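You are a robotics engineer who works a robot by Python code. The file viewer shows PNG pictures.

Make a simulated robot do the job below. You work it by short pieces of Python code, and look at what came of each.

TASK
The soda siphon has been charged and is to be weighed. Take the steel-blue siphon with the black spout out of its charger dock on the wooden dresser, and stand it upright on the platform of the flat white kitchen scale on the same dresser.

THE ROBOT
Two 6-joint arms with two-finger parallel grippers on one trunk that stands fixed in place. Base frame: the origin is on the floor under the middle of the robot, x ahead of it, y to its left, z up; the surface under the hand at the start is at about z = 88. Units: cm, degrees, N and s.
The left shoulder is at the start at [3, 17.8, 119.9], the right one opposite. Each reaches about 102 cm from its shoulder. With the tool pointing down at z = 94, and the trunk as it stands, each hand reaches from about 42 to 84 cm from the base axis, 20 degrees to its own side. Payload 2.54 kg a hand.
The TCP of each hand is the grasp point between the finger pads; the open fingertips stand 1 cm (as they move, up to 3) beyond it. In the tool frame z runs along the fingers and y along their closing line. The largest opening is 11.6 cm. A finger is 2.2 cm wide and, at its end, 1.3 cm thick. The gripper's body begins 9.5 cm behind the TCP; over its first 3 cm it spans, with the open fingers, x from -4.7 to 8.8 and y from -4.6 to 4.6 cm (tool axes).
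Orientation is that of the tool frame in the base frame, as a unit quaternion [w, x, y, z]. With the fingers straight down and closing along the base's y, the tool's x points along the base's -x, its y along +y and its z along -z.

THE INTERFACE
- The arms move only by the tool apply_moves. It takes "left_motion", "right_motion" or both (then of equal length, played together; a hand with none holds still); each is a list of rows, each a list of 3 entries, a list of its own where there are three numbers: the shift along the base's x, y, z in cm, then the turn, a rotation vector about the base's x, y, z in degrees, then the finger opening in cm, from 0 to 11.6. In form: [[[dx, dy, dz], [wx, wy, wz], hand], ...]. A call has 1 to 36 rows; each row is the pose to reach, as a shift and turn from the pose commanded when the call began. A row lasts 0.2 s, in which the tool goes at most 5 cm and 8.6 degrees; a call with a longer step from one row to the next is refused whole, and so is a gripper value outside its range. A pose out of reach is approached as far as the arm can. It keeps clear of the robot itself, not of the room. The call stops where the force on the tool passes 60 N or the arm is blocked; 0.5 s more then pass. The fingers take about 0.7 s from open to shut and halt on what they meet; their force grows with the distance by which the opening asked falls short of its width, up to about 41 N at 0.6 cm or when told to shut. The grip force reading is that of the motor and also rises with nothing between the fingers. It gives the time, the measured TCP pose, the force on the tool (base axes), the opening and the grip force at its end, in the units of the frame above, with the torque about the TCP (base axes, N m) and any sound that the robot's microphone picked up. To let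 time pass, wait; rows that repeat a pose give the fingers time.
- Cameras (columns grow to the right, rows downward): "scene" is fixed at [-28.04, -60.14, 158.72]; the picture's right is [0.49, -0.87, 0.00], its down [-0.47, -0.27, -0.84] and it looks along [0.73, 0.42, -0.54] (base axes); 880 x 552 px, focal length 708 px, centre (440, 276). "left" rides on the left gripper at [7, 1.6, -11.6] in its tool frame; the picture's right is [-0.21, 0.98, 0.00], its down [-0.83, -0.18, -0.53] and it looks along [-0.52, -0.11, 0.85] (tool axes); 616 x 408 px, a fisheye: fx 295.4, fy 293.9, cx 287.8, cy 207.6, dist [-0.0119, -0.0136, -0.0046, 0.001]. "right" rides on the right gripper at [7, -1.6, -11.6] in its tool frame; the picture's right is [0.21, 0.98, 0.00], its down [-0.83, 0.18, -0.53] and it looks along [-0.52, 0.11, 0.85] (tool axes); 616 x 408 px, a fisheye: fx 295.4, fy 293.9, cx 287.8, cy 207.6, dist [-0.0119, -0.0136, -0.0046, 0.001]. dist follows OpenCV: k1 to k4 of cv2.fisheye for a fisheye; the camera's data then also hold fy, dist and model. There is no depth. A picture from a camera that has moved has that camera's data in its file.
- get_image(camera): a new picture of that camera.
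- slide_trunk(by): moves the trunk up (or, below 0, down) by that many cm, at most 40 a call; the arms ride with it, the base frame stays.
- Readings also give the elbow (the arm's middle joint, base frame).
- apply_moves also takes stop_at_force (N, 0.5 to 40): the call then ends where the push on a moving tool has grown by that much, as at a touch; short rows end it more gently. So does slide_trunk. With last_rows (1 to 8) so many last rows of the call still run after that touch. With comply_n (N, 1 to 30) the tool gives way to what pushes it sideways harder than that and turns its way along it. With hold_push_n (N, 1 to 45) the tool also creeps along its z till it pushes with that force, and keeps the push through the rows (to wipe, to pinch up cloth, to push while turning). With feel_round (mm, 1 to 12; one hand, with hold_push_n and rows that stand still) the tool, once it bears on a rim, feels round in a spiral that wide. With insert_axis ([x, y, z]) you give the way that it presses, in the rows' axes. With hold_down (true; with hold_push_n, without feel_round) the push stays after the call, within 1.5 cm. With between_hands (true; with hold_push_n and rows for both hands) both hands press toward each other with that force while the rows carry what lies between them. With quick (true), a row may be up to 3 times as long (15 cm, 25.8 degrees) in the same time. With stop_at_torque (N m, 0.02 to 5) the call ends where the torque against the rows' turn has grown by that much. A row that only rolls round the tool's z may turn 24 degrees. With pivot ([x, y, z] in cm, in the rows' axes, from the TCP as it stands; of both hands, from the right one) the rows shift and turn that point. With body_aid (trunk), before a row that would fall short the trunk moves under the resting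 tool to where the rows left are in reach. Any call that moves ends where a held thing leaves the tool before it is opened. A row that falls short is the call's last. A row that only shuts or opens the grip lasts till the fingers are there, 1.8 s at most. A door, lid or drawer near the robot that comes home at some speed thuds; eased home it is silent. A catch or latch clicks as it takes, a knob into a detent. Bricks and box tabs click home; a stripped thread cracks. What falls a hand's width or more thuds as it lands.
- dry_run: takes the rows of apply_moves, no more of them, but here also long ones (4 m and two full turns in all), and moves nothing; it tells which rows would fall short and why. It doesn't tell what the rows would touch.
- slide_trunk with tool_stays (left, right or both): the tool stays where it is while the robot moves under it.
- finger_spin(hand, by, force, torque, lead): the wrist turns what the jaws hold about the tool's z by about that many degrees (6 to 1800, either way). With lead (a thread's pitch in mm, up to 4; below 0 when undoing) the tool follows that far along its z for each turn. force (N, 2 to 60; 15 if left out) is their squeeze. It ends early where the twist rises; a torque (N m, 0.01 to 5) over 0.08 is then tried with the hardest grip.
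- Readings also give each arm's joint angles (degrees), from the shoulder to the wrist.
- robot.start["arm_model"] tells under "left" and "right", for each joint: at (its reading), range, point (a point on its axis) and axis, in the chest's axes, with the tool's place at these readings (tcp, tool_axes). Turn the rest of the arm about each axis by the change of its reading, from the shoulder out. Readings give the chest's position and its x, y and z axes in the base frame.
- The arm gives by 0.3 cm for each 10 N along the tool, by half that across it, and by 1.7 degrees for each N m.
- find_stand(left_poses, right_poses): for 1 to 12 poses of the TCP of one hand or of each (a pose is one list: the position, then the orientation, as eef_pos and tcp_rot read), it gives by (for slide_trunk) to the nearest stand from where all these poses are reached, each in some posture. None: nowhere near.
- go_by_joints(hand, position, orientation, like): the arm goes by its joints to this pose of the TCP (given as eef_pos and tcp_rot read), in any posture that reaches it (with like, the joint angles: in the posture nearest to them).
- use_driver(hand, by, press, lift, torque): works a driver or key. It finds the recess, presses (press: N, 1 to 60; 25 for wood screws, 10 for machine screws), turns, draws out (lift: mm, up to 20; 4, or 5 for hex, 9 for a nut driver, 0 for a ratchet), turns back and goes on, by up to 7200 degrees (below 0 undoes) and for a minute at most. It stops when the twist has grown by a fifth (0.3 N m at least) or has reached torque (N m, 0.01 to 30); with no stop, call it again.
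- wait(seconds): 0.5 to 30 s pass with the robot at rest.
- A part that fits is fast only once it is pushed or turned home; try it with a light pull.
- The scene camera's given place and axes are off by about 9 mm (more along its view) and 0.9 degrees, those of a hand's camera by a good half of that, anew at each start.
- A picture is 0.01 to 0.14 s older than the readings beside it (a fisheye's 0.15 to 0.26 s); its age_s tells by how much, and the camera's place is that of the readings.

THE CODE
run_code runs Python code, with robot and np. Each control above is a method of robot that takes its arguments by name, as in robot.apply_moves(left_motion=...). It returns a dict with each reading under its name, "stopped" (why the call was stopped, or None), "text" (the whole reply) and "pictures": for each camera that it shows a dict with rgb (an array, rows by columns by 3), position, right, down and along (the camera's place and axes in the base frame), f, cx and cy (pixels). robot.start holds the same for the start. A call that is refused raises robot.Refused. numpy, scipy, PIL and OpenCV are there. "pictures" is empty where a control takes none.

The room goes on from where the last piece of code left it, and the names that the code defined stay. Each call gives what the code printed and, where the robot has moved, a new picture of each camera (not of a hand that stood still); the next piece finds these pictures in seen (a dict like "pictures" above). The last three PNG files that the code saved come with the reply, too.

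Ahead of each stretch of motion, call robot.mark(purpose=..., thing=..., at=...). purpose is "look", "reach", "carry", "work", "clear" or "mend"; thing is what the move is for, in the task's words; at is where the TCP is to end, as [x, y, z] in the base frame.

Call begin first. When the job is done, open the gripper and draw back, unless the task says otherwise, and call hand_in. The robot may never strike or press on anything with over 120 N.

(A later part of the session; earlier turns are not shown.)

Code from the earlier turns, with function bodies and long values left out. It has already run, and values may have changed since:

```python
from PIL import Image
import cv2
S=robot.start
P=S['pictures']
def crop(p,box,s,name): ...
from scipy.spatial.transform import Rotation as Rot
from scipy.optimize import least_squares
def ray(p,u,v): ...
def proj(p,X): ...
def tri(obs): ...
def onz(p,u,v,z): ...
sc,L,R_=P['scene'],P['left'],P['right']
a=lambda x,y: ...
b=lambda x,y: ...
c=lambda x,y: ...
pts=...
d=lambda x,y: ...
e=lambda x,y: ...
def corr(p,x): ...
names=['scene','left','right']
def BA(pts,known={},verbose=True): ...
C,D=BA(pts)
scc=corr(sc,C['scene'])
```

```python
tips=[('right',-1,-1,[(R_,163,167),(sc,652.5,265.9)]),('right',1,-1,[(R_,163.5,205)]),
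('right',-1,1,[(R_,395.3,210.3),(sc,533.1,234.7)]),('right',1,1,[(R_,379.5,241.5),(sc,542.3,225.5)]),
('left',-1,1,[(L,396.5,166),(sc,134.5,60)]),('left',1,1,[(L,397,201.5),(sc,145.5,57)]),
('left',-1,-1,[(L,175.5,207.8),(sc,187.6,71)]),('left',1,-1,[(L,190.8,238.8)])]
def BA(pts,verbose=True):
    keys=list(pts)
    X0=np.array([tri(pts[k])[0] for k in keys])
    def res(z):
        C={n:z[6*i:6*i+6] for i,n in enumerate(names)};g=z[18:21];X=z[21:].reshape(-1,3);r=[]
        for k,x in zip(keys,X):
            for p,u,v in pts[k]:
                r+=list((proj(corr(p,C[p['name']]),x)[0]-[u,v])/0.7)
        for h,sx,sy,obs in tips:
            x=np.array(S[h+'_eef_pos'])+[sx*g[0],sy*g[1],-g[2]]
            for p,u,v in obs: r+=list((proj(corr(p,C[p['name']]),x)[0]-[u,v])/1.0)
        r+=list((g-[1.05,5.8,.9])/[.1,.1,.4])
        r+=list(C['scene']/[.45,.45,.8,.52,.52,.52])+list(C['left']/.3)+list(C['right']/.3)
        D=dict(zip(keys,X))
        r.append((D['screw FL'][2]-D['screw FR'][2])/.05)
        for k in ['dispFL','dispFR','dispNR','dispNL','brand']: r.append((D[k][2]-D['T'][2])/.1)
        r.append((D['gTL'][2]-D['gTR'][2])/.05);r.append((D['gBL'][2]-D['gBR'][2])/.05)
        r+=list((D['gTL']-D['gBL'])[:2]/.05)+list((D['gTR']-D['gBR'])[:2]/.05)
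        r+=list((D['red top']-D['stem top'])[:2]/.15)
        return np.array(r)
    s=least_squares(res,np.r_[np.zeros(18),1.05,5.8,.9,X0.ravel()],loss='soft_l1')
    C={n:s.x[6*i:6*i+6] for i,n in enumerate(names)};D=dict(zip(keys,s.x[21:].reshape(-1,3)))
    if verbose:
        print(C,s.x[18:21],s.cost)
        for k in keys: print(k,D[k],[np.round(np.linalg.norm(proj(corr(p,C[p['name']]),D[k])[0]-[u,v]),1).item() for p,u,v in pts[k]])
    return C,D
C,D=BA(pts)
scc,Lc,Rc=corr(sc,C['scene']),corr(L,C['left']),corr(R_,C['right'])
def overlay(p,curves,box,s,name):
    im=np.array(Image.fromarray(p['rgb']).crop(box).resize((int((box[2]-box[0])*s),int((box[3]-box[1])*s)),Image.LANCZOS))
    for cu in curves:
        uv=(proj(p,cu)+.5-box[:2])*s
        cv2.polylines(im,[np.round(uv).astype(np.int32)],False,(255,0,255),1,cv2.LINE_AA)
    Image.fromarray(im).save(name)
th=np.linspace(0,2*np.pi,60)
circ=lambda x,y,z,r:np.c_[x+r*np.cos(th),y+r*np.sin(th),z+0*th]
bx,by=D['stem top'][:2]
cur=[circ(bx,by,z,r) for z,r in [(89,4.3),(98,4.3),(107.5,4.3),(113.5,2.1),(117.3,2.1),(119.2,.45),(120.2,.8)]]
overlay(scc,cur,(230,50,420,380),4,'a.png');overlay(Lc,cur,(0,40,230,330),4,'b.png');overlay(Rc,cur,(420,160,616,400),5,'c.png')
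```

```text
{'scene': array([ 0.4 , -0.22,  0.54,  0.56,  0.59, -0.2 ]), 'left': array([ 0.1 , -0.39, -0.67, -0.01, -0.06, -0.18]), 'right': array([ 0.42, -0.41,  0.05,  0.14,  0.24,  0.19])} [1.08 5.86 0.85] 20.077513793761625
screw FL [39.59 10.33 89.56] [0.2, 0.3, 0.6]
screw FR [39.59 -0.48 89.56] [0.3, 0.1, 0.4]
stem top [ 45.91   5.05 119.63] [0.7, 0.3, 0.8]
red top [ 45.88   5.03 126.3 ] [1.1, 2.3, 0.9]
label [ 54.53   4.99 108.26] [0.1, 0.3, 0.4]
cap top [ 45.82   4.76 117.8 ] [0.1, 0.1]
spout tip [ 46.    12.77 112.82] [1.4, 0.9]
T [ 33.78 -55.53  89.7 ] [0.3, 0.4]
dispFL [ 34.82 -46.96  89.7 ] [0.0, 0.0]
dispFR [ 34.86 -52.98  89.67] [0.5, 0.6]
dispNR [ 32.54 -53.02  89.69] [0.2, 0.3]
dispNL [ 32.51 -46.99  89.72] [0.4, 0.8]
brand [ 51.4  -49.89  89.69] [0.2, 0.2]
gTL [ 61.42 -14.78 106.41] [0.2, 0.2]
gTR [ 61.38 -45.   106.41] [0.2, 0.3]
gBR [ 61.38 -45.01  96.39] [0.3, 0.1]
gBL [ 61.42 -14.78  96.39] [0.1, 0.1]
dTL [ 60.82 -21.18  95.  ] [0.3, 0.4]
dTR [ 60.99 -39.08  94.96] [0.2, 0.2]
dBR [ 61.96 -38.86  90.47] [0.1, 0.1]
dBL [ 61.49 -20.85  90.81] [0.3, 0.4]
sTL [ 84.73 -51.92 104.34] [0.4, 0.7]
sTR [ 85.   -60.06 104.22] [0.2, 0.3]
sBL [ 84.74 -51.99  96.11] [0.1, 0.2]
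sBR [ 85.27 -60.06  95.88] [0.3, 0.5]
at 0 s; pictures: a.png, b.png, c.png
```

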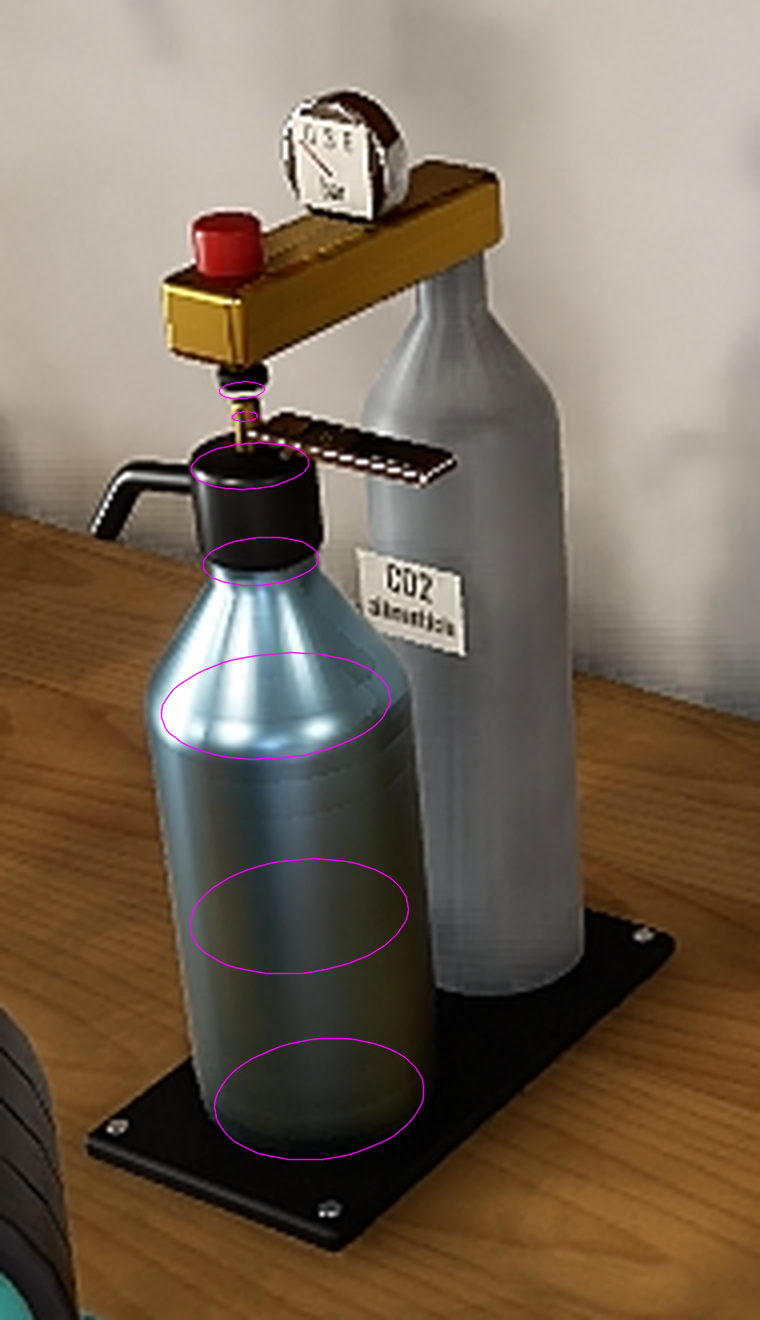

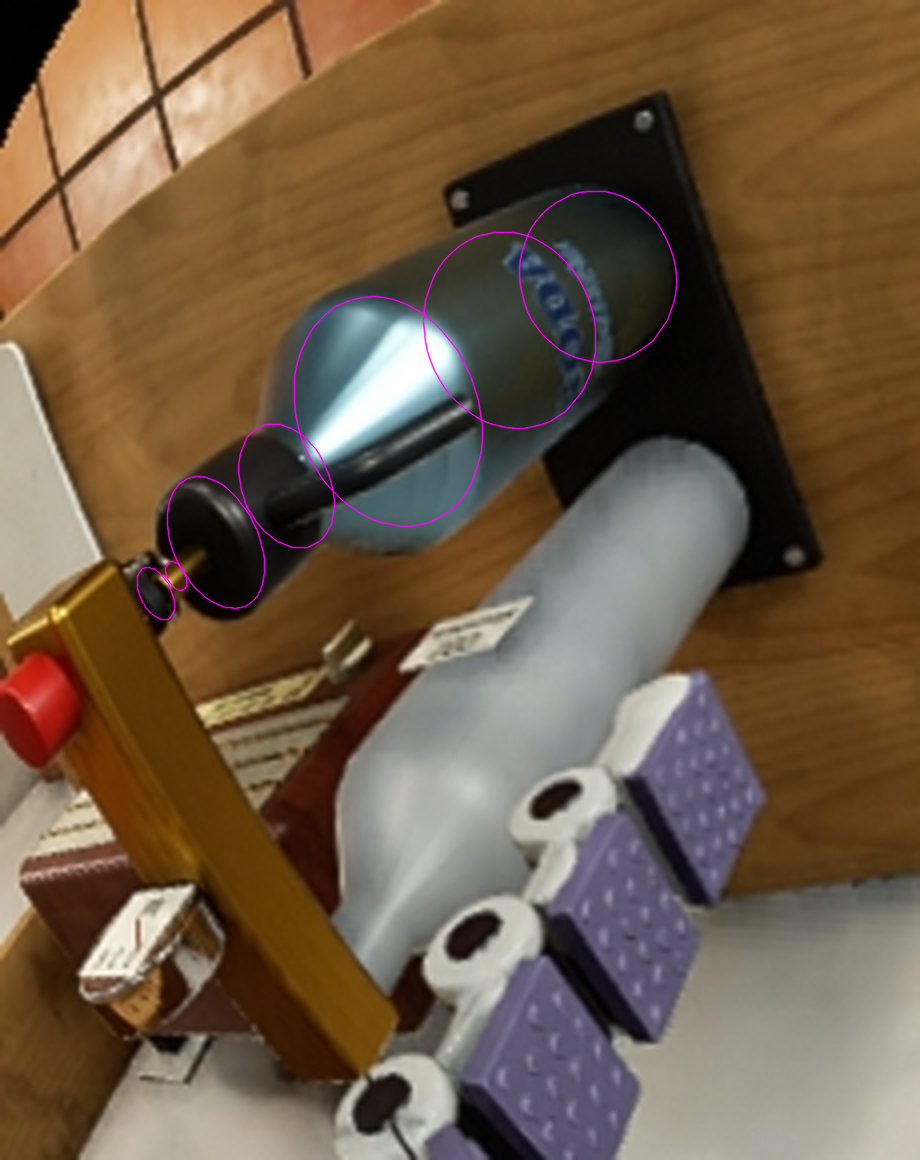

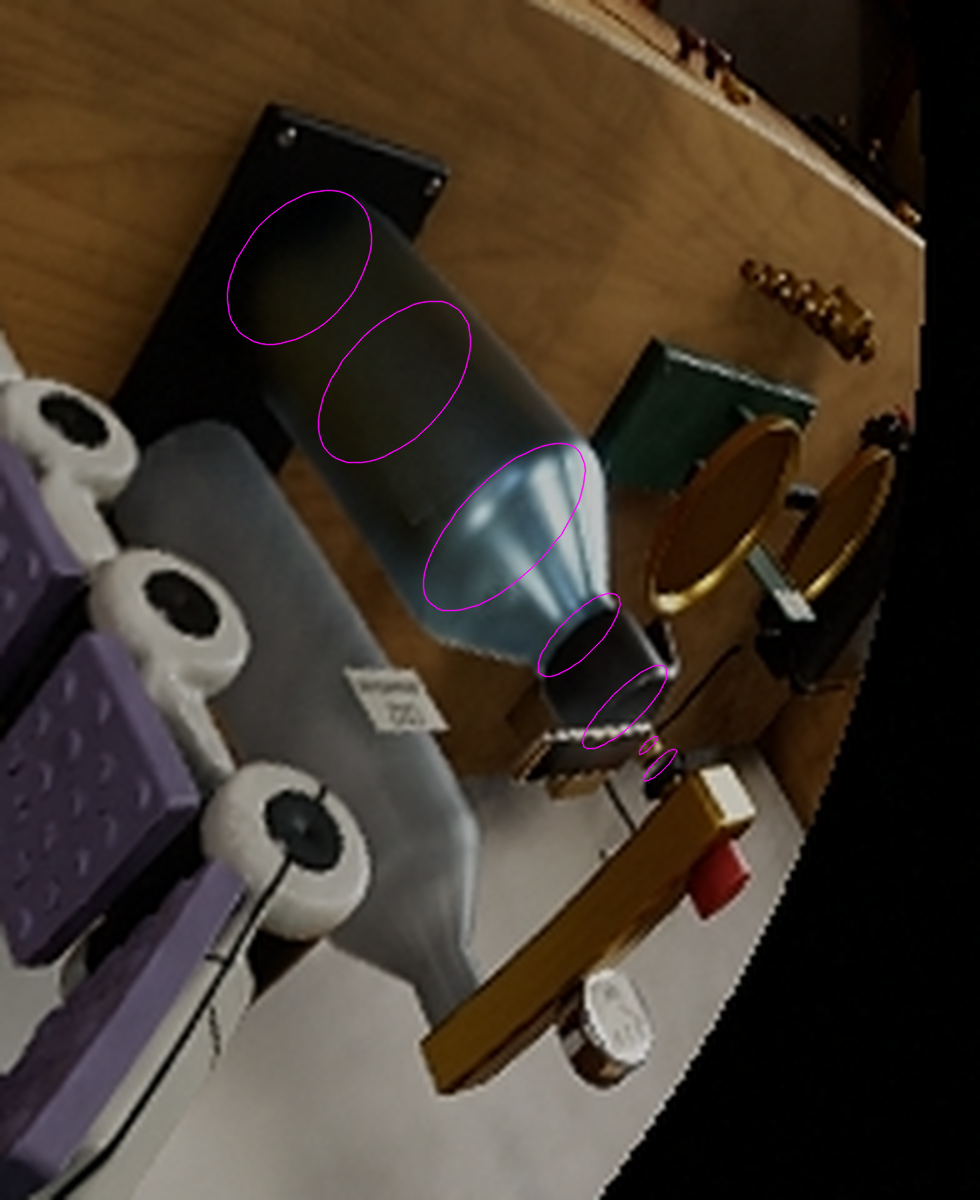

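```python
def ori(az,pit):
    return Rot.from_euler('z',az,degrees=True)*Rot.from_euler('y',-(90-pit),degrees=True)*Rot.from_quat([0,1,0,0])
def wxyz(r):
    q=r.as_quat();return [float(q[3]),float(q[0]),float(q[1]),float(q[2])]
def fromq(q): return Rot.from_quat([q[1],q[2],q[3],q[0]])
bx,by=45.95,4.85
for az in (30,45,60,70):
  for pit in (15,25,33):
    u=np.array([np.cos(np.radians(az)),np.sin(np.radians(az)),0])
    g=np.array([bx,by,103.5])
    poses=[list(g-9*u)+wxyz(ori(az,pit)),list(g)+wxyz(ori(az,pit)),[43.5,-50,104]+wxyz(ori(az-50,pit))]
    try:
        r=robot.find_stand(right_poses=[[float(x) for x in p] for p in poses]);print(az,pit,r['text'])
    except robot.Refused as ex: print(az,pit,ex)
print('scale',[onz(scc,*d(*q)[1:],89.7) for q in [(426,568),(738,672),(628,990),(276,836)]])
print('edge',[onz(scc,*d(*q)[1:],88) for q in [(0,773),(505,992),(876,990),(978,440)]])
cur=[circ(bx,by,z,r) for z,r in [(89.4,4.5),(90.2,4.95),(98,4.95),(107.7,4.95),(114.1,2.25),(117.6,2.25),(119.7,.45),(120.5,.75)]]
overlay(scc,cur,(230,50,420,380),4,'a.png');overlay(Lc,cur,(0,40,230,330),4,'b.png')
g=lambda im:(255*(im/255.)**.45).astype(np.uint8)
im=np.hstack([cv2.resize(g(sc['rgb'][260:370,240:410]),None,fx=5,fy=5,interpolation=cv2.INTER_CUBIC),cv2.resize(g(L['rgb'][55:165,100:210]),None,fx=5,fy=5,interpolation=cv2.INTER_CUBIC)])
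Image.fromarray(im).save('c.png')
```

```text
30 15 by: None
30 25 by: None
30 33 by: -20.0
45 15 by: None
45 25 by: -20.0
45 33 by: -20.0
60 15 by: -20.0
60 25 by: -10.0
60 33 by: -10.0
70 15 by: -10.0
70 25 by: -10.0
70 33 by: -10.0
scale [array([ 53.15, -41.6 ,  89.7 ]), array([ 53.4 , -58.63,  89.7 ]), array([ 30.82, -58.4 ,  89.7 ]), array([ 31.13, -41.69,  89.7 ])]
edge [array([ 29.42, -27.54,  88.  ]), array([ 29.43, -53.58,  88.  ]), array([ 37.76, -68.05,  88.  ]), array([ 84.47, -67.72,  88.  ])]
at 0 s; pictures: scene, a.png, b.png, c.png
```

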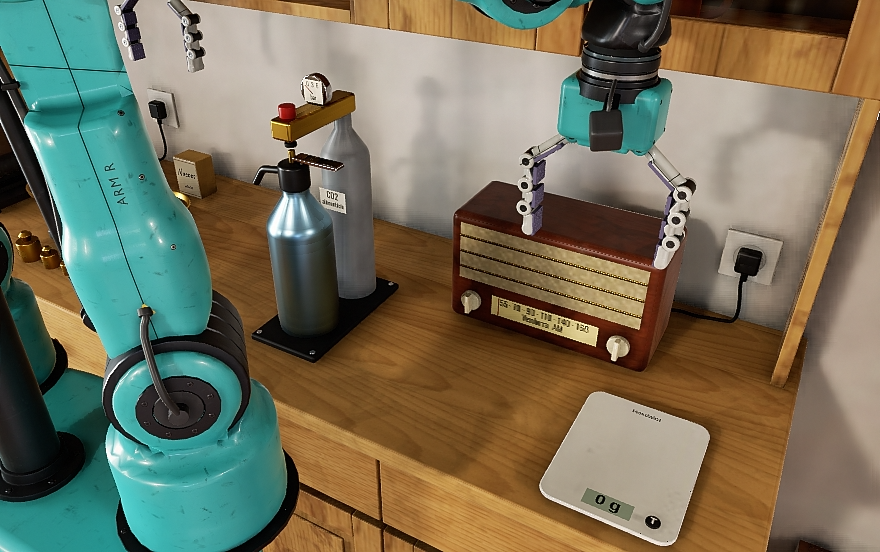

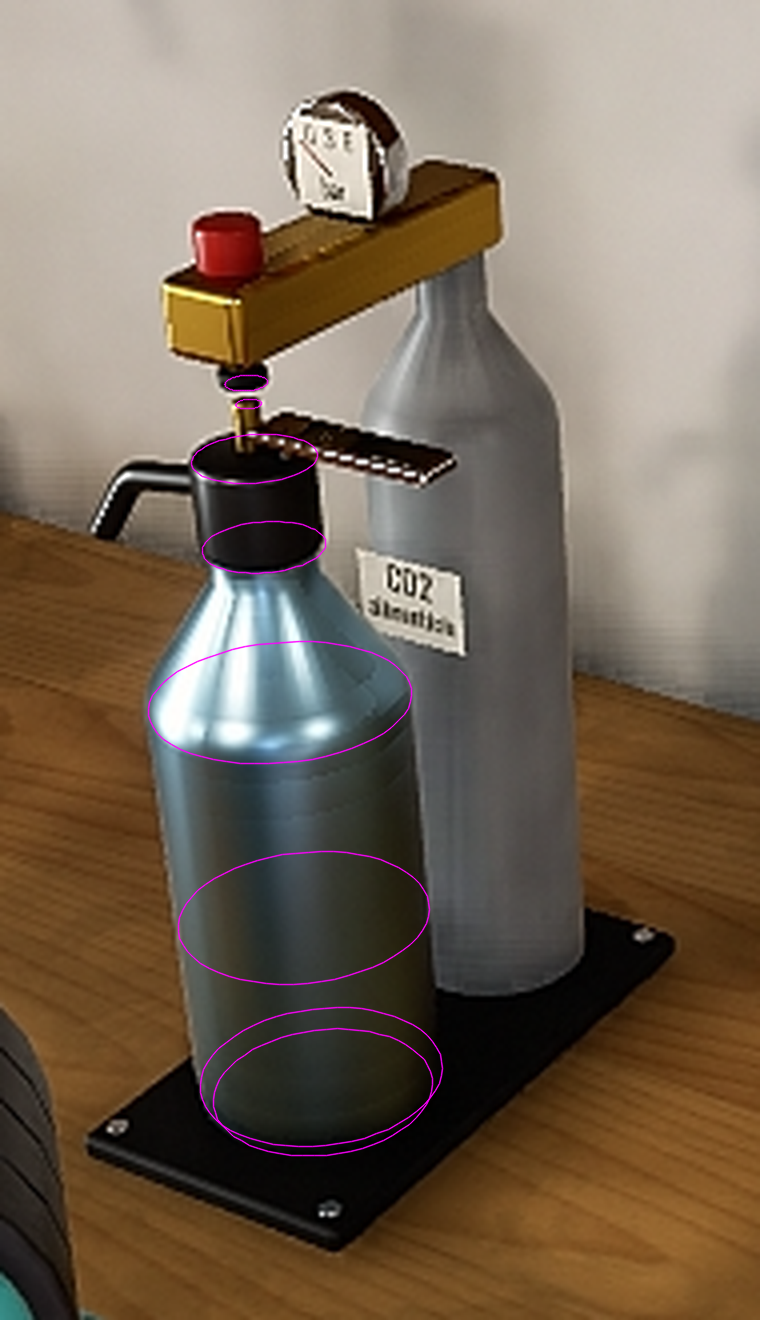

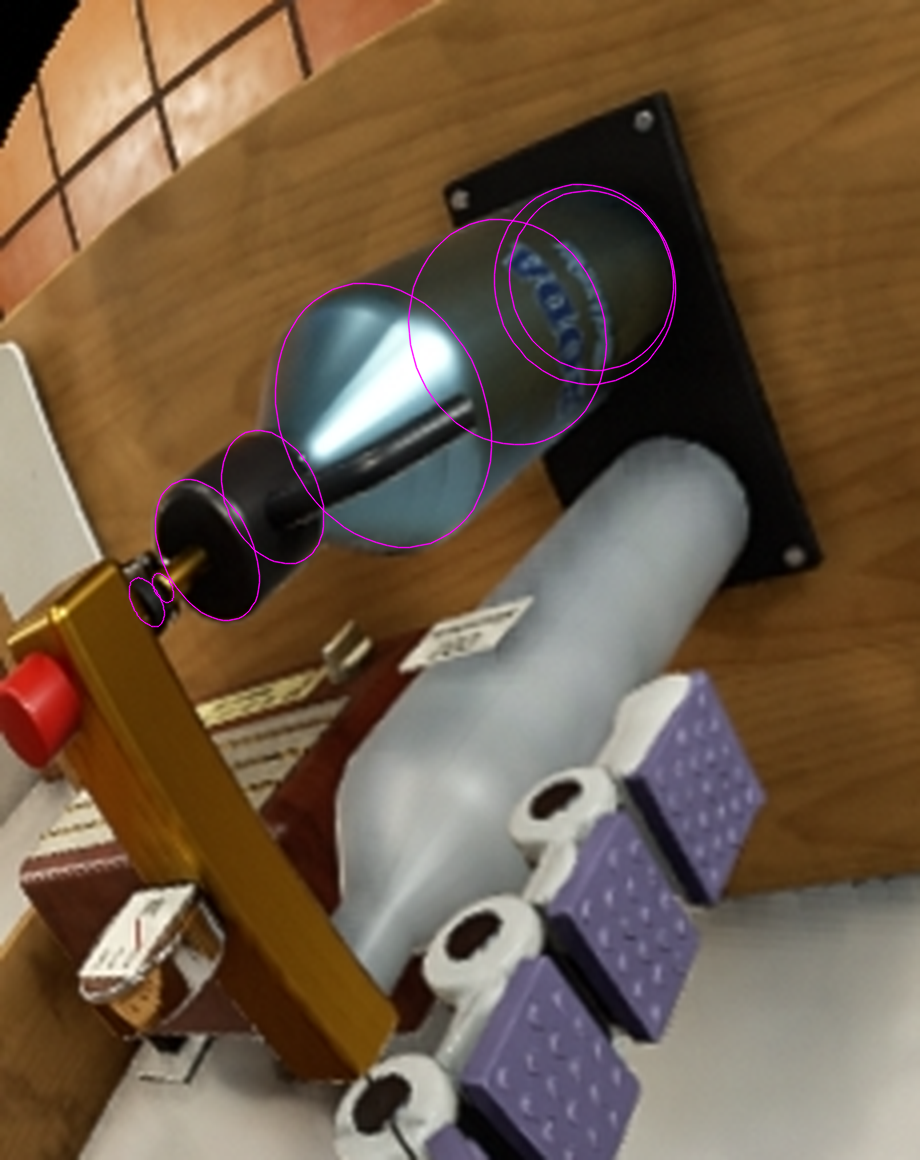

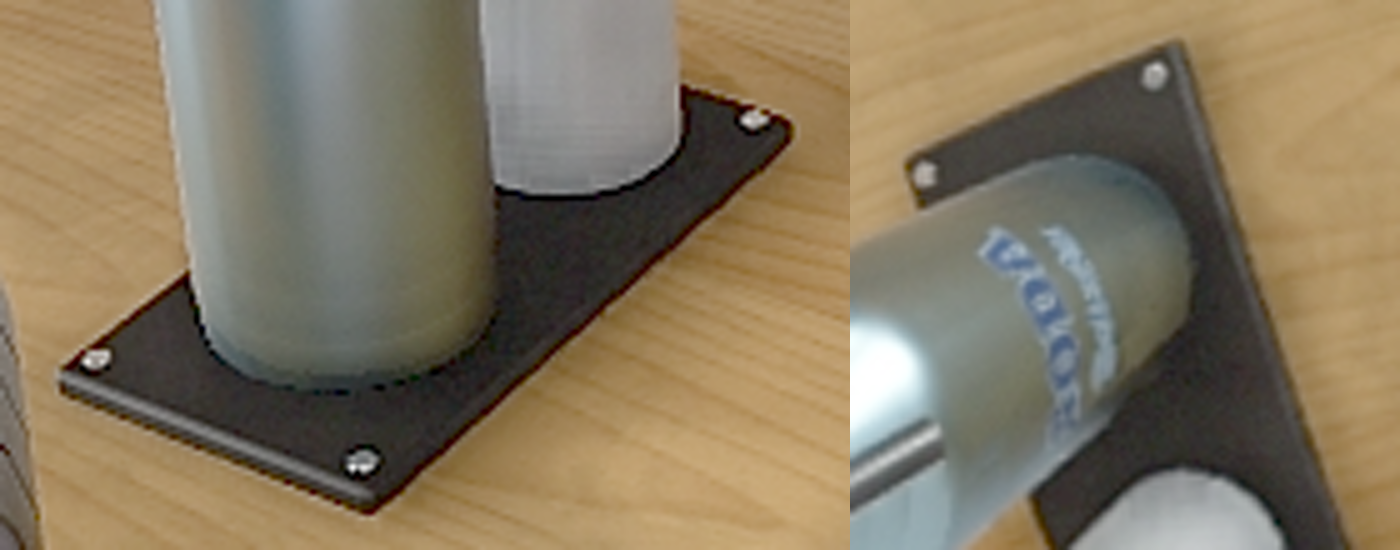

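```python
from scipy.spatial.transform import Slerp
def ik(p,r,zs):
    M=r.as_matrix();w=p-24.5*M[:,2];v=w-np.array([3.08,-17.79,zs])
    a1=np.arctan2(v[1],v[0]);rad=np.hypot(v[0],v[1])-10;h=v[2];dd=np.hypot(rad,h)
    l1,l2=35.36,32.63
    q2=90-np.degrees(np.arctan2(h,rad)+np.arccos((l1*l1+dd*dd-l2*l2)/(2*l1*dd)))
    q4=q2+180-np.degrees(np.arccos((l1*l1+l2*l2-dd*dd)/(2*l1*l2)))
    W=(Rot.from_euler('z',-a1)*r*ori(0,0).inv()).as_euler('XYX',degrees=True)
    return np.r_[-np.degrees(a1),q2,q4,W]
print(ik(np.array(S['right_eef_pos']),fromq(S['right_tcp_rot']),120))
AZ,PIT=60,25
u=np.array([np.cos(np.radians(AZ)),np.sin(np.radians(AZ)),0]);nlat=np.array([-u[1],u[0],0])
G=np.array([bx,by,103.5]);RG=ori(AZ,PIT);PRE=G-9*u
def ease(n,ramp=0.25):
    t=(np.arange(n)+.5)/n;v=np.minimum(1,np.minimum(t,1-t)/ramp);return np.cumsum(v)/v.sum()
def reach_path(p0,r0,n=20):
    sl=Slerp([0,1],Rot.concatenate([r0,RG]));out=[]
    c1=PRE-14*u+[0,0,1]
    for s in ease(n):
        out.append(((1-s)**2*p0+2*s*(1-s)*c1+s*s*PRE,sl(s)))
    return out
for p,r in reach_path(np.array(S['right_eef_pos'])-[0,0,12],fromq(S['right_tcp_rot'])): print(p,ik(p,r,108))
print('G',ik(G,RG,108))
for az in (20,10,0,-10): print(az,ik(np.array([43.5,-50,104]),ori(az,PIT),108),ik(np.array([43.5,-50,104])-10*np.array([np.cos(np.radians(az)),np.sin(np.radians(az)),0]),ori(az,PIT),108))
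print('pan',tri([(Lc,370,82),(Rc,564,262)]),'pointer',tri([(Lc,458,102),(Rc,579,281)]))
print('lever tip',tri([(scc,*a(440,468)[1:]),(Rc,*c(533,760)[1:])]))
```

```text
[ 42.99  -5.14  98.24  -0.08  90.08 -42.99]
[ 31.69 -44.08 113.91] [ 42.8   -5.59  98.42   0.35  89.95 -43.16]
[ 31.8  -42.91 113.54] [ 42.24  -6.94  98.95   1.65  89.55 -43.66]
[ 32.   -41.   112.93] [ 41.27  -9.08  99.79   3.81  88.88 -44.5 ]
[ 32.3  -38.39 112.1 ] [ 39.87 -11.9  100.93   6.83  87.93 -45.67]
[ 32.7  -35.15 111.1 ] [ 37.98 -15.18 102.38  10.71  86.68 -47.18]
[ 33.19 -31.69 110.05] [ 35.76 -18.35 104.05  14.99  85.25 -48.88]
[ 33.71 -28.38 109.08] [ 33.42 -20.96 105.9   19.24  83.74 -50.61]
[ 34.27 -25.23 108.19] [ 30.96 -22.95 108.04  23.47  82.18 -52.41]
[ 34.87 -22.23 107.38] [ 28.42 -24.21 110.58  27.66  80.55 -54.32]
[ 35.5  -19.39 106.63] [ 25.81 -24.63 113.64  31.83  78.88 -56.39]
[ 36.17 -16.7  105.97] [ 23.2  -24.07 117.33  35.99  77.22 -58.67]
[ 36.88 -14.16 105.38] [ 20.62 -22.4  121.75  40.15  75.62 -61.23]
[ 37.63 -11.77 104.87] [ 18.14 -19.53 126.92  44.34  74.15 -64.09]
[ 38.41  -9.54 104.43] [ 15.79 -15.43 132.76  48.55  72.89 -67.29]
[ 39.23  -7.47 104.07] [ 13.63 -10.23 139.06  52.8   71.93 -70.82]
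[ 40.    -5.73 103.81] [ 11.86  -4.84 144.8   56.65  71.36 -74.26]
[ 40.63  -4.46 103.65] [ 10.6   -0.38 149.08  59.65  71.14 -77.07]
[ 41.08  -3.6  103.56] [  9.76   2.86 151.94  61.78  71.11 -79.15]
[ 41.36  -3.11 103.51] [  9.29   4.8  153.56  63.06  71.15 -80.42]
[ 41.45  -2.94 103.5 ] [  9.13   5.44 154.08  63.48  71.17 -80.85]
G [ -6.13  10.96 152.19  60.    57.7  -72.86]
20 [ 63.84  24.2  142.53  64.87  84.42 -87.39] [ 76.78  24.26 142.49  64.85  96.14 -92.87]
10 [ 62.78  19.95 145.48  63.98  74.43 -82.54] [ 77.03  17.95 146.74  64.97  87.31 -88.74]
0 [ 60.51  15.89 147.94  61.82  63.5  -76.56] [ 75.69  11.43 150.16  64.3   77.06 -83.85]
-10 [ 56.8   12.21 149.82  57.39  51.66 -68.36] [ 71.89   4.61 152.3   62.14  64.72 -77.28]
pan (array([48.89, 43.23, 99.2 ]), array([0.11, 0.11])) pointer (array([ 51.74,  54.46, 104.58]), array([0.02, 0.02]))
lever tip (array([ 45.96,  -3.54, 119.15]), array([0.11, 0.11]))
at 0 s; pictures: none, as the robot has not moved
```

```python
def rows(path,p0,r0,w):
    return [[[float(x) for x in p-p0],[float(x) for x in (r*r0.inv()).as_rotvec(degrees=True)],float(w)] for p,r in path]
robot.mark(purpose='reach',thing='steel-blue siphon',at=[float(x) for x in G])
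r=robot.slide_trunk(by=-12);print(r['text'])
p0=np.array(r['right_eef_pos']);r0=fromq(r['right_tcp_rot'])
M=rows(reach_path(p0,r0,16),p0,r0,11.6)
dr=robot.dry_run(right_motion=M);print({k:v for k,v in dr.items() if k!='pictures'})
```

```text
t: 2.0
left_eef_pos: [49.06, 31.38, 116.34]
left_tcp_rot: [-0.001, 0.001, 1.0, -0.001]
left_force: [0.1, 0.5, -0.4]
left_ft_torque: [0.0, 0.0, 0.02]
left_grip_width: 11.59
left_finger_force: 0.1
left_joint angles: [16.5, 8.4, 0.0, 93.2, 0.0, 90.0, -16.5]
left_elbow: [8.13, 19.21, 143.04]
right_eef_pos: [31.49, -44.47, 114.18]
right_tcp_rot: [-0.001, 0.0, 1.0, 0.0]
right_force: [-0.2, -0.5, -0.2]
right_ft_torque: [0.01, 0.03, -0.02]
right_grip_width: 11.58
right_finger_force: 0.1
right_joint angles: [43.3, -5.8, 0.0, 97.5, 0.0, 90.0, -43.3]
right_elbow: [0.31, -15.44, 142.85]
trunk travel left (down, up): [-12.7, 41.3]
chest position: [0.29, -0.05, 107.81]
chest axes: [[1.0, 0.0, -0.0019], [0.0, 1.0, 0.0002], [0.0019, -0.0002, 1.0]]
{'stopped': None, 'text': 'every row is in reach', 'every row is in reach': ''}
at 2 s; pictures: scene, right, left
```

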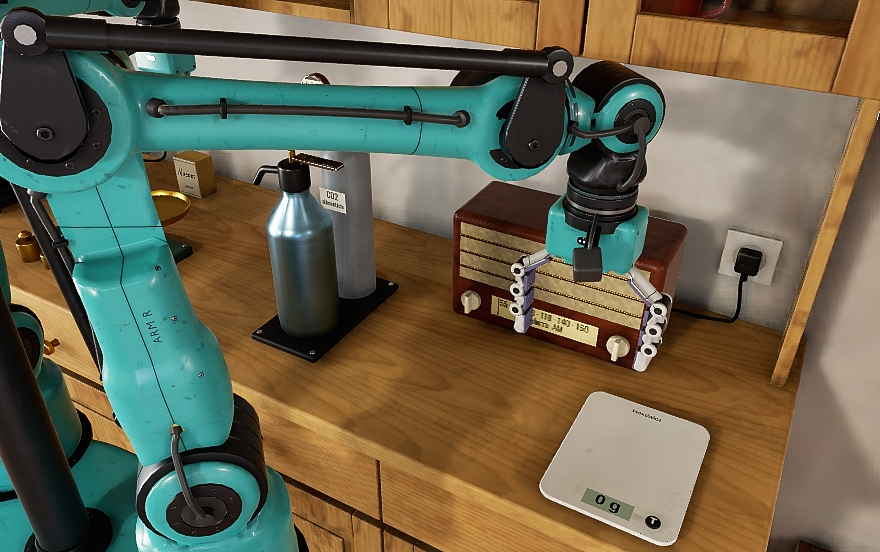

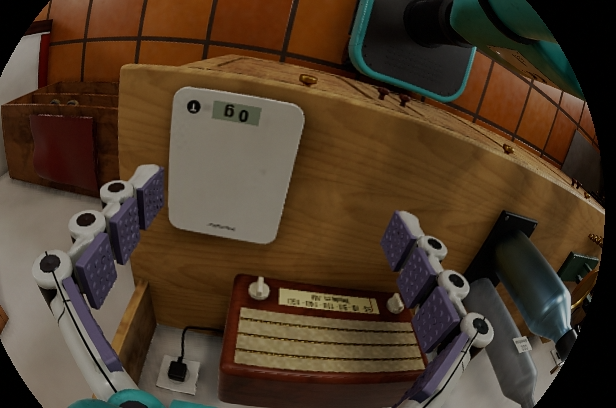

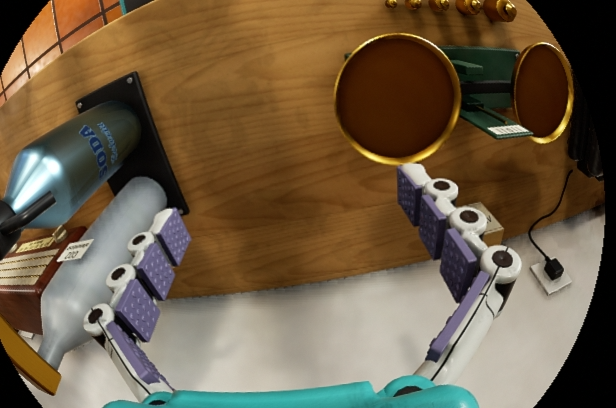

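```python
P1=dict(seen)
r=robot.apply_moves(right_motion=M);print(r['text'])
cp,cr=PRE.copy(),RG
```

```text
t: 6.3
left_eef_pos: [48.95, 31.35, 116.34]
left_tcp_rot: [-0.001, 0.001, 1.0, -0.001]
left_force: [0.0, 0.6, 0.5]
left_ft_torque: [0.03, -0.03, 0.01]
left_grip_width: 11.59
left_finger_force: 0.2
left_joint angles: [16.5, 8.4, 0.0, 93.3, 0.0, 90.0, -16.5]
left_elbow: [8.13, 19.21, 143.04]
right_eef_pos: [41.3, -2.9, 103.58]
right_tcp_rot: [0.464, -0.421, 0.731, 0.268]
right_force: [-0.5, -0.3, 0.0]
right_ft_torque: [-0.01, 0.01, 0.03]
right_grip_width: 11.58
right_finger_force: 0.0
right_joint angles: [9.2, 4.1, 0.0, 152.9, 63.3, 71.2, -80.9]
right_elbow: [5.51, -18.14, 143.36]
right joints allow a turn about the tool's z of: [250.0, -90.0]
trunk travel left (down, up): [-12.7, 41.3]
chest position: [0.22, 0.05, 107.87]
chest axes: [[1.0, 0.0, -0.0019], [0.0, 1.0, -0.0004], [0.0019, 0.0004, 1.0]]
at 6 s; pictures: scene, right
```

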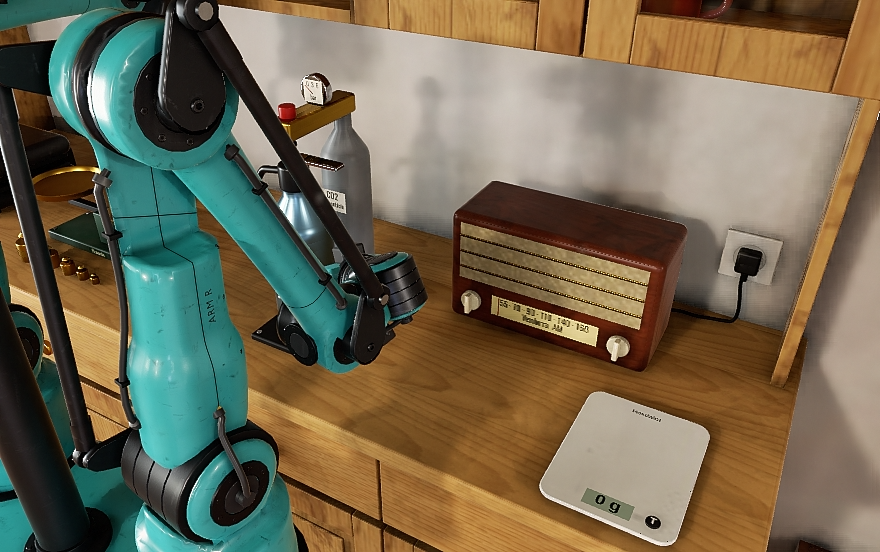

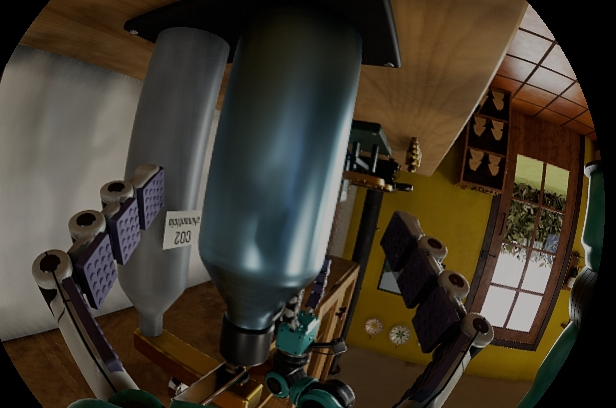

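```python
P2=dict(seen)
R2=corr(P2['right'],C['right']);R2['rgb']=(255*(R2['rgb']/255.)**.6).astype(np.uint8)
cur=[circ(bx,by,z,rr) for z,rr in [(90.2,4.95),(94,4.95),(98,4.95),(103.5,4.95),(107.7,4.95),(114.1,2.25),(117.6,2.25),(119.7,.45),(120.5,.75)]]
overlay(R2,cur,(120,0,440,408),3,'a.png')
```

```text
at 6 s; pictures: a.png
```

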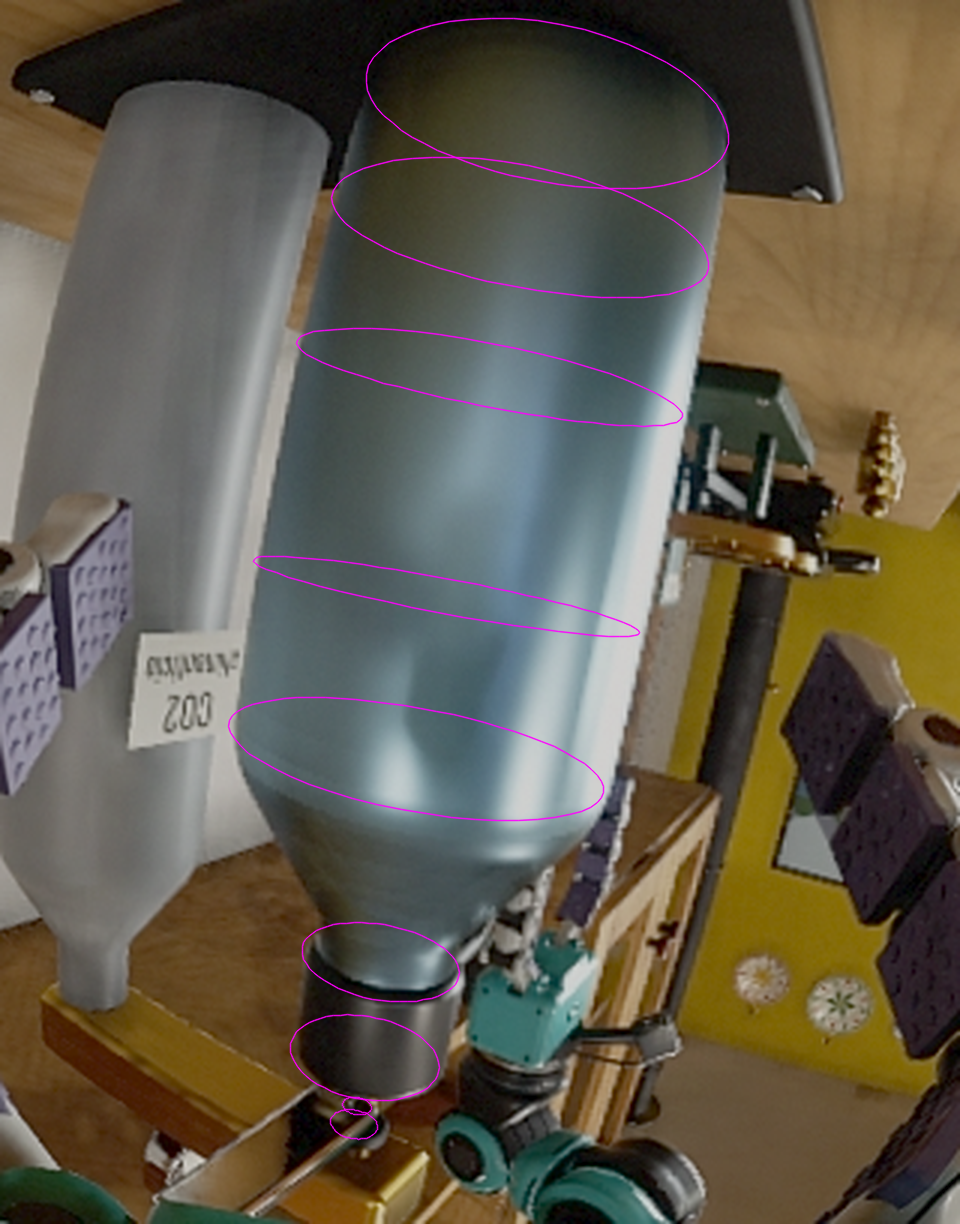

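```python
sil=[(R2,120+x/3-.5,y/3-.5,2.) for x,y in [(330,215),(298,345),(260,560),(238,725),(713,265),(686,420),(648,635),(614,790)]]+[(scc,*a(x,y)[1:],1.) for x,y in [(148,710),(175,930),(196,1080),(412,690),(428,905),(437,1050)]]
def res(z):
    o=[]
    for p,uu,vv,w in sil:
        oo,dd=ray(p,uu,vv);n=np.array([-dd[1],dd[0]])/np.hypot(*dd[:2]);o.append(w*(abs((z[:2]-oo[:2])@n)-z[2]))
    return o+list(.4*(z[:2]-[bx,by]))
fit=least_squares(res,[bx,by,5]).x;print(fit)
assert np.linalg.norm(fit[:2]-[bx,by])<.6
G=np.array([fit[0],fit[1],103.5])+0.1*u
p0=np.array(r['right_eef_pos'])
M=rows([(p0+s*(G-p0),RG) for s in ease(8,.35)],p0,RG,11.6)
dr=robot.dry_run(right_motion=M);print(dr['text'])
robot.mark(purpose='reach',thing='steel-blue siphon',at=[float(x) for x in G])
if 'every row' in dr['text']:
    r=robot.apply_moves(right_motion=M);print(r['text'])
```

```text
[45.71  4.74  4.93]
every row is in reach
t: 8.4
left_eef_pos: [48.95, 31.37, 116.33]
left_tcp_rot: [-0.001, 0.001, 1.0, -0.001]
left_force: [0.1, 0.7, -0.1]
left_ft_torque: [-0.04, 0.01, 0.02]
left_grip_width: 11.59
left_finger_force: 0.1
left_joint angles: [16.5, 8.4, 0.0, 93.3, 0.0, 89.9, -16.5]
left_elbow: [7.87, 19.22, 142.91]
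right_eef_pos: [45.91, 4.87, 103.36]
right_tcp_rot: [0.464, -0.422, 0.731, 0.268]
right_force: [0.5, 0.5, -0.5]
right_ft_torque: [0.0, 0.01, -0.01]
right_grip_width: 11.58
right_finger_force: 0.1
right_joint angles: [-6.2, 9.8, 0.0, 151.5, 59.8, 57.6, -72.8]
right_elbow: [9.2, -17.07, 142.66]
right joints allow a turn about the tool's z of: [240.0, -100.0]
trunk travel left (down, up): [-12.7, 41.3]
chest position: [0.25, 0.07, 107.87]
chest axes: [[1.0, 0.0, -0.0022], [0.0, 1.0, -0.0005], [0.0022, 0.0005, 1.0]]
at 8 s; pictures: scene, right
```

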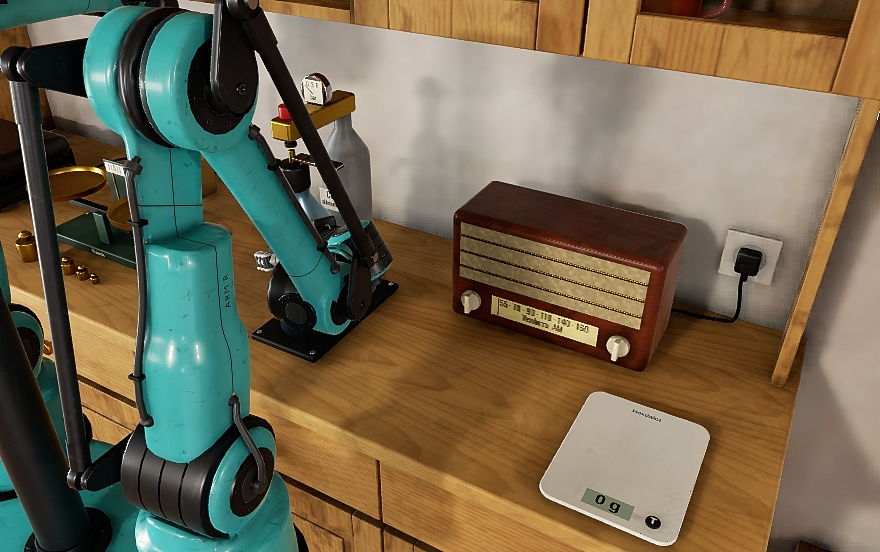

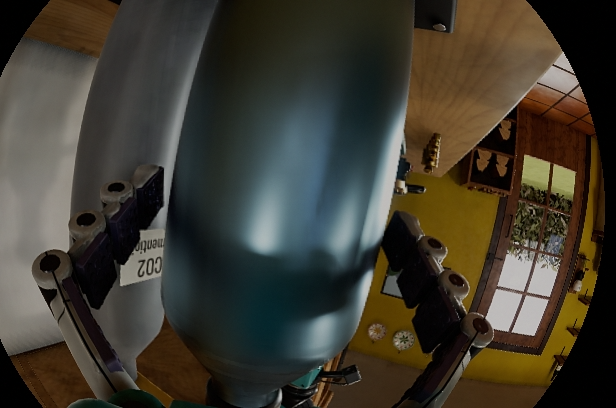

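```python
P3=dict(seen)
gam=lambda im,g=.6:(255*(im/255.)**g).astype(np.uint8)
R3=corr(P3['right'],C['right']);R3['rgb']=gam(R3['rgb'])
cur=[circ(fit[0],fit[1],z,rr) for z,rr in [(90.2,4.93),(94,4.93),(98,4.93),(103.4,4.93),(108,4.93),(114.1,2.25)]]
overlay(R3,cur,(100,0,480,408),2.6,'a.png')
L3=corr(robot.get_image(camera='left')['pictures']['left'],C['left']);L3['rgb']=gam(L3['rgb'])
overlay(L3,cur[3:4],(0,50,220,290),4.5,'b.png')
crop(P3['scene'],(240,90,400,370),4,'c.png')
```

```text
at 8 s; pictures: a.png, b.png, c.png
```

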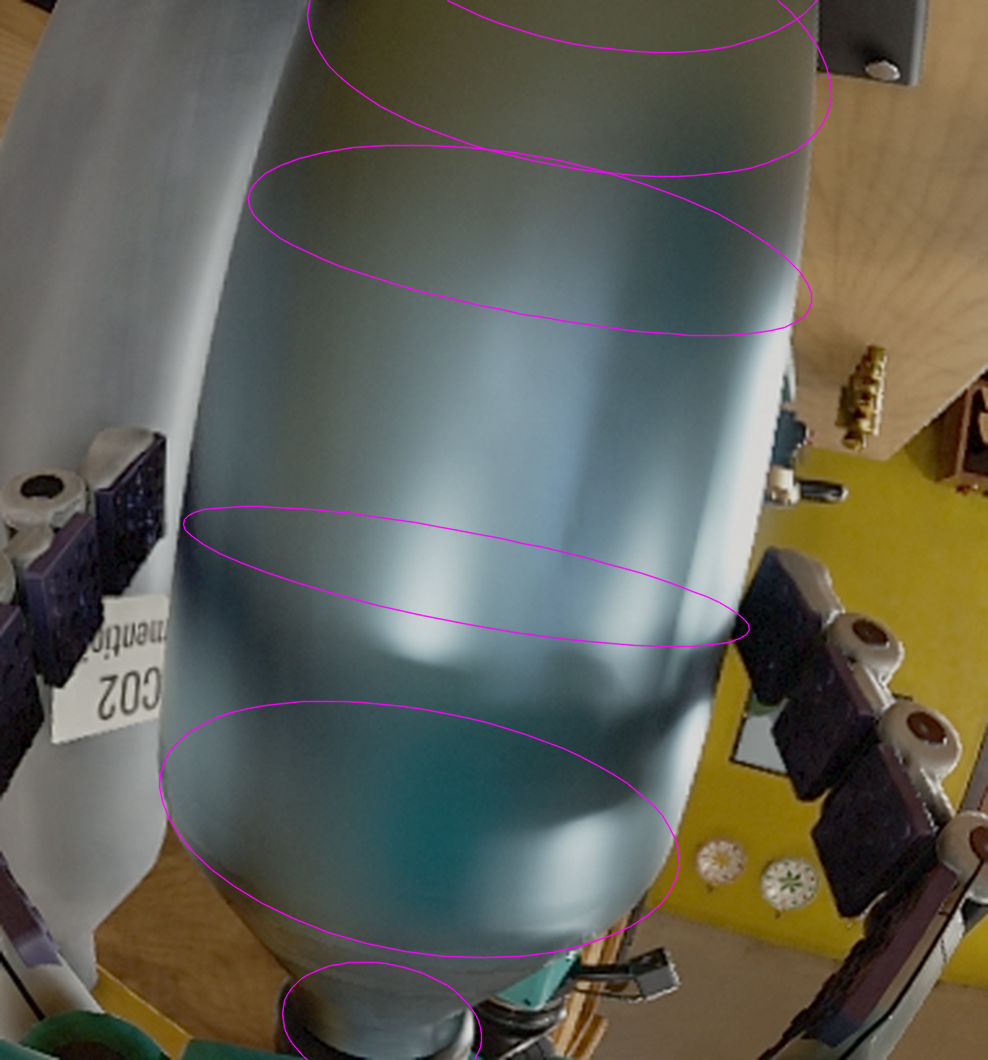

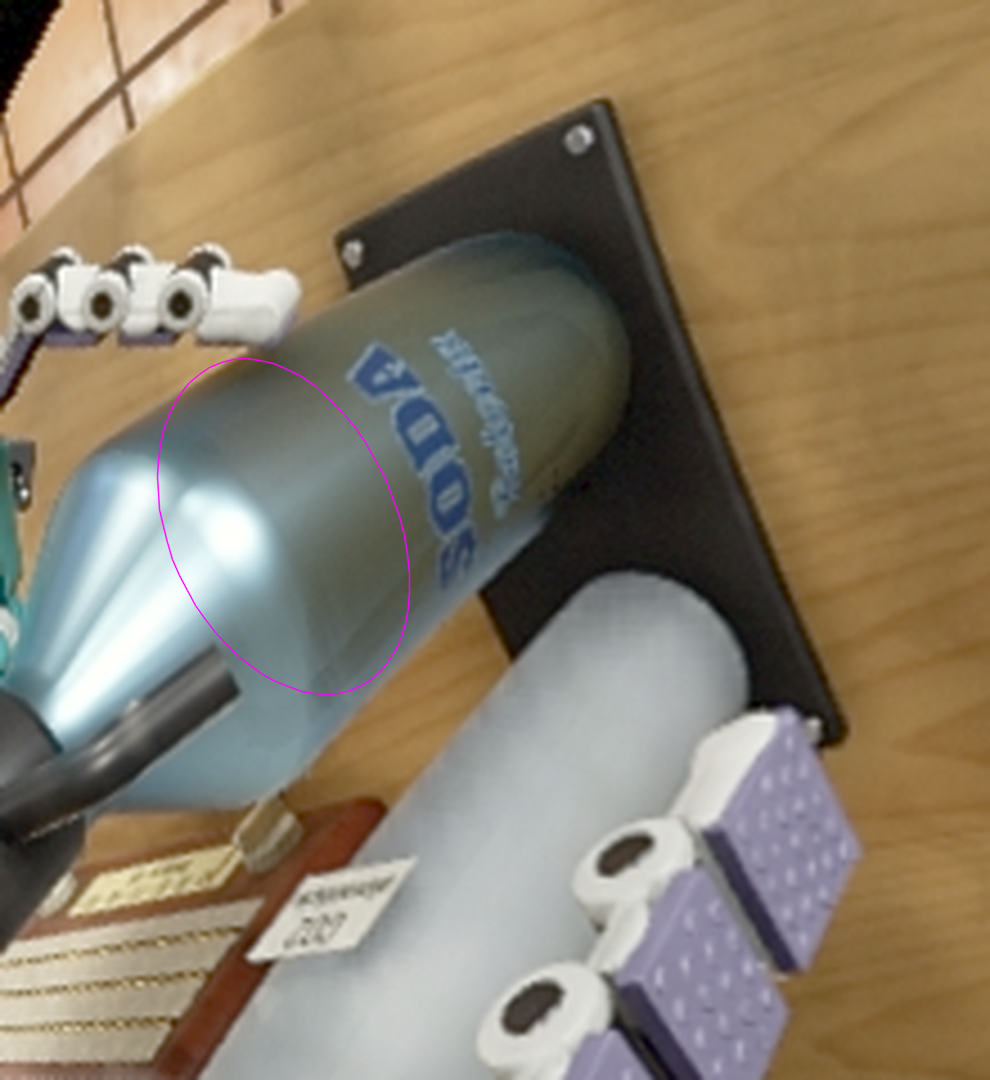

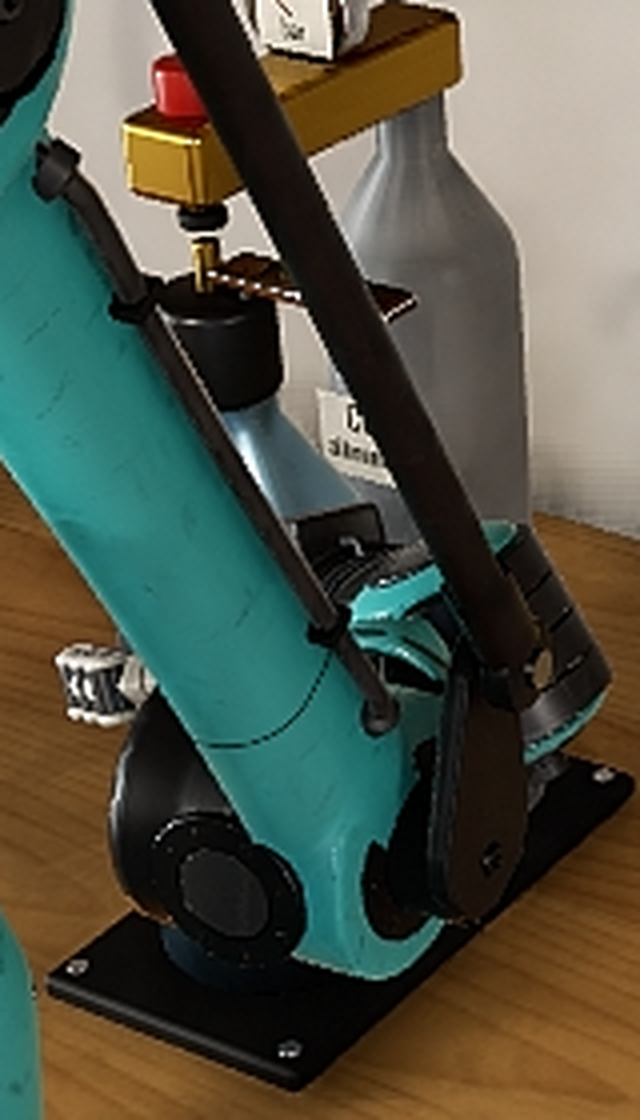

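```python
Z=[0,0,0]
r=robot.apply_moves(right_motion=[[Z,Z,10.7],[Z,Z,10.0],[Z,Z,9.3],[Z,Z,8.0]]);print(r['text'])
```

```text
t: 10.2
left_eef_pos: [48.96, 31.33, 116.33]
left_tcp_rot: [-0.001, 0.001, 1.0, -0.001]
left_force: [0.0, 0.6, -0.3]
left_mean force: [-0.2, -0.06, 0.0]
left_ft_torque: [0.01, 0.03, -0.01]
left_grip_width: 11.59
left_finger_force: 0.0
left_joint angles: [16.5, 8.4, 0.0, 93.3, 0.0, 89.9, -16.5]
left_elbow: [7.87, 19.22, 142.91]
right_eef_pos: [45.82, 4.74, 103.48]
right_tcp_rot: [0.467, -0.421, 0.73, 0.268]
right_force: [0.9, -2.5, 2.0]
right_mean force: [0.82, -0.64, 0.91]
right_ft_torque: [0.02, -0.02, 0.08]
right_grip_width: 9.77
right_finger_force: 40.6
right_joint angles: [-6.1, 10.1, 0.0, 151.8, 60.2, 57.5, -73.2]
right_elbow: [8.63, -17.2, 142.9]
right joints allow a turn about the tool's z of: [240.0, -100.0]
trunk travel left (down, up): [-12.7, 41.3]
chest position: [0.26, 0.03, 107.87]
chest axes: [[1.0, 0.0, -0.0022], [0.0, 1.0, -0.0002], [0.0022, 0.0002, 1.0]]
at 10 s; pictures: scene, right
```

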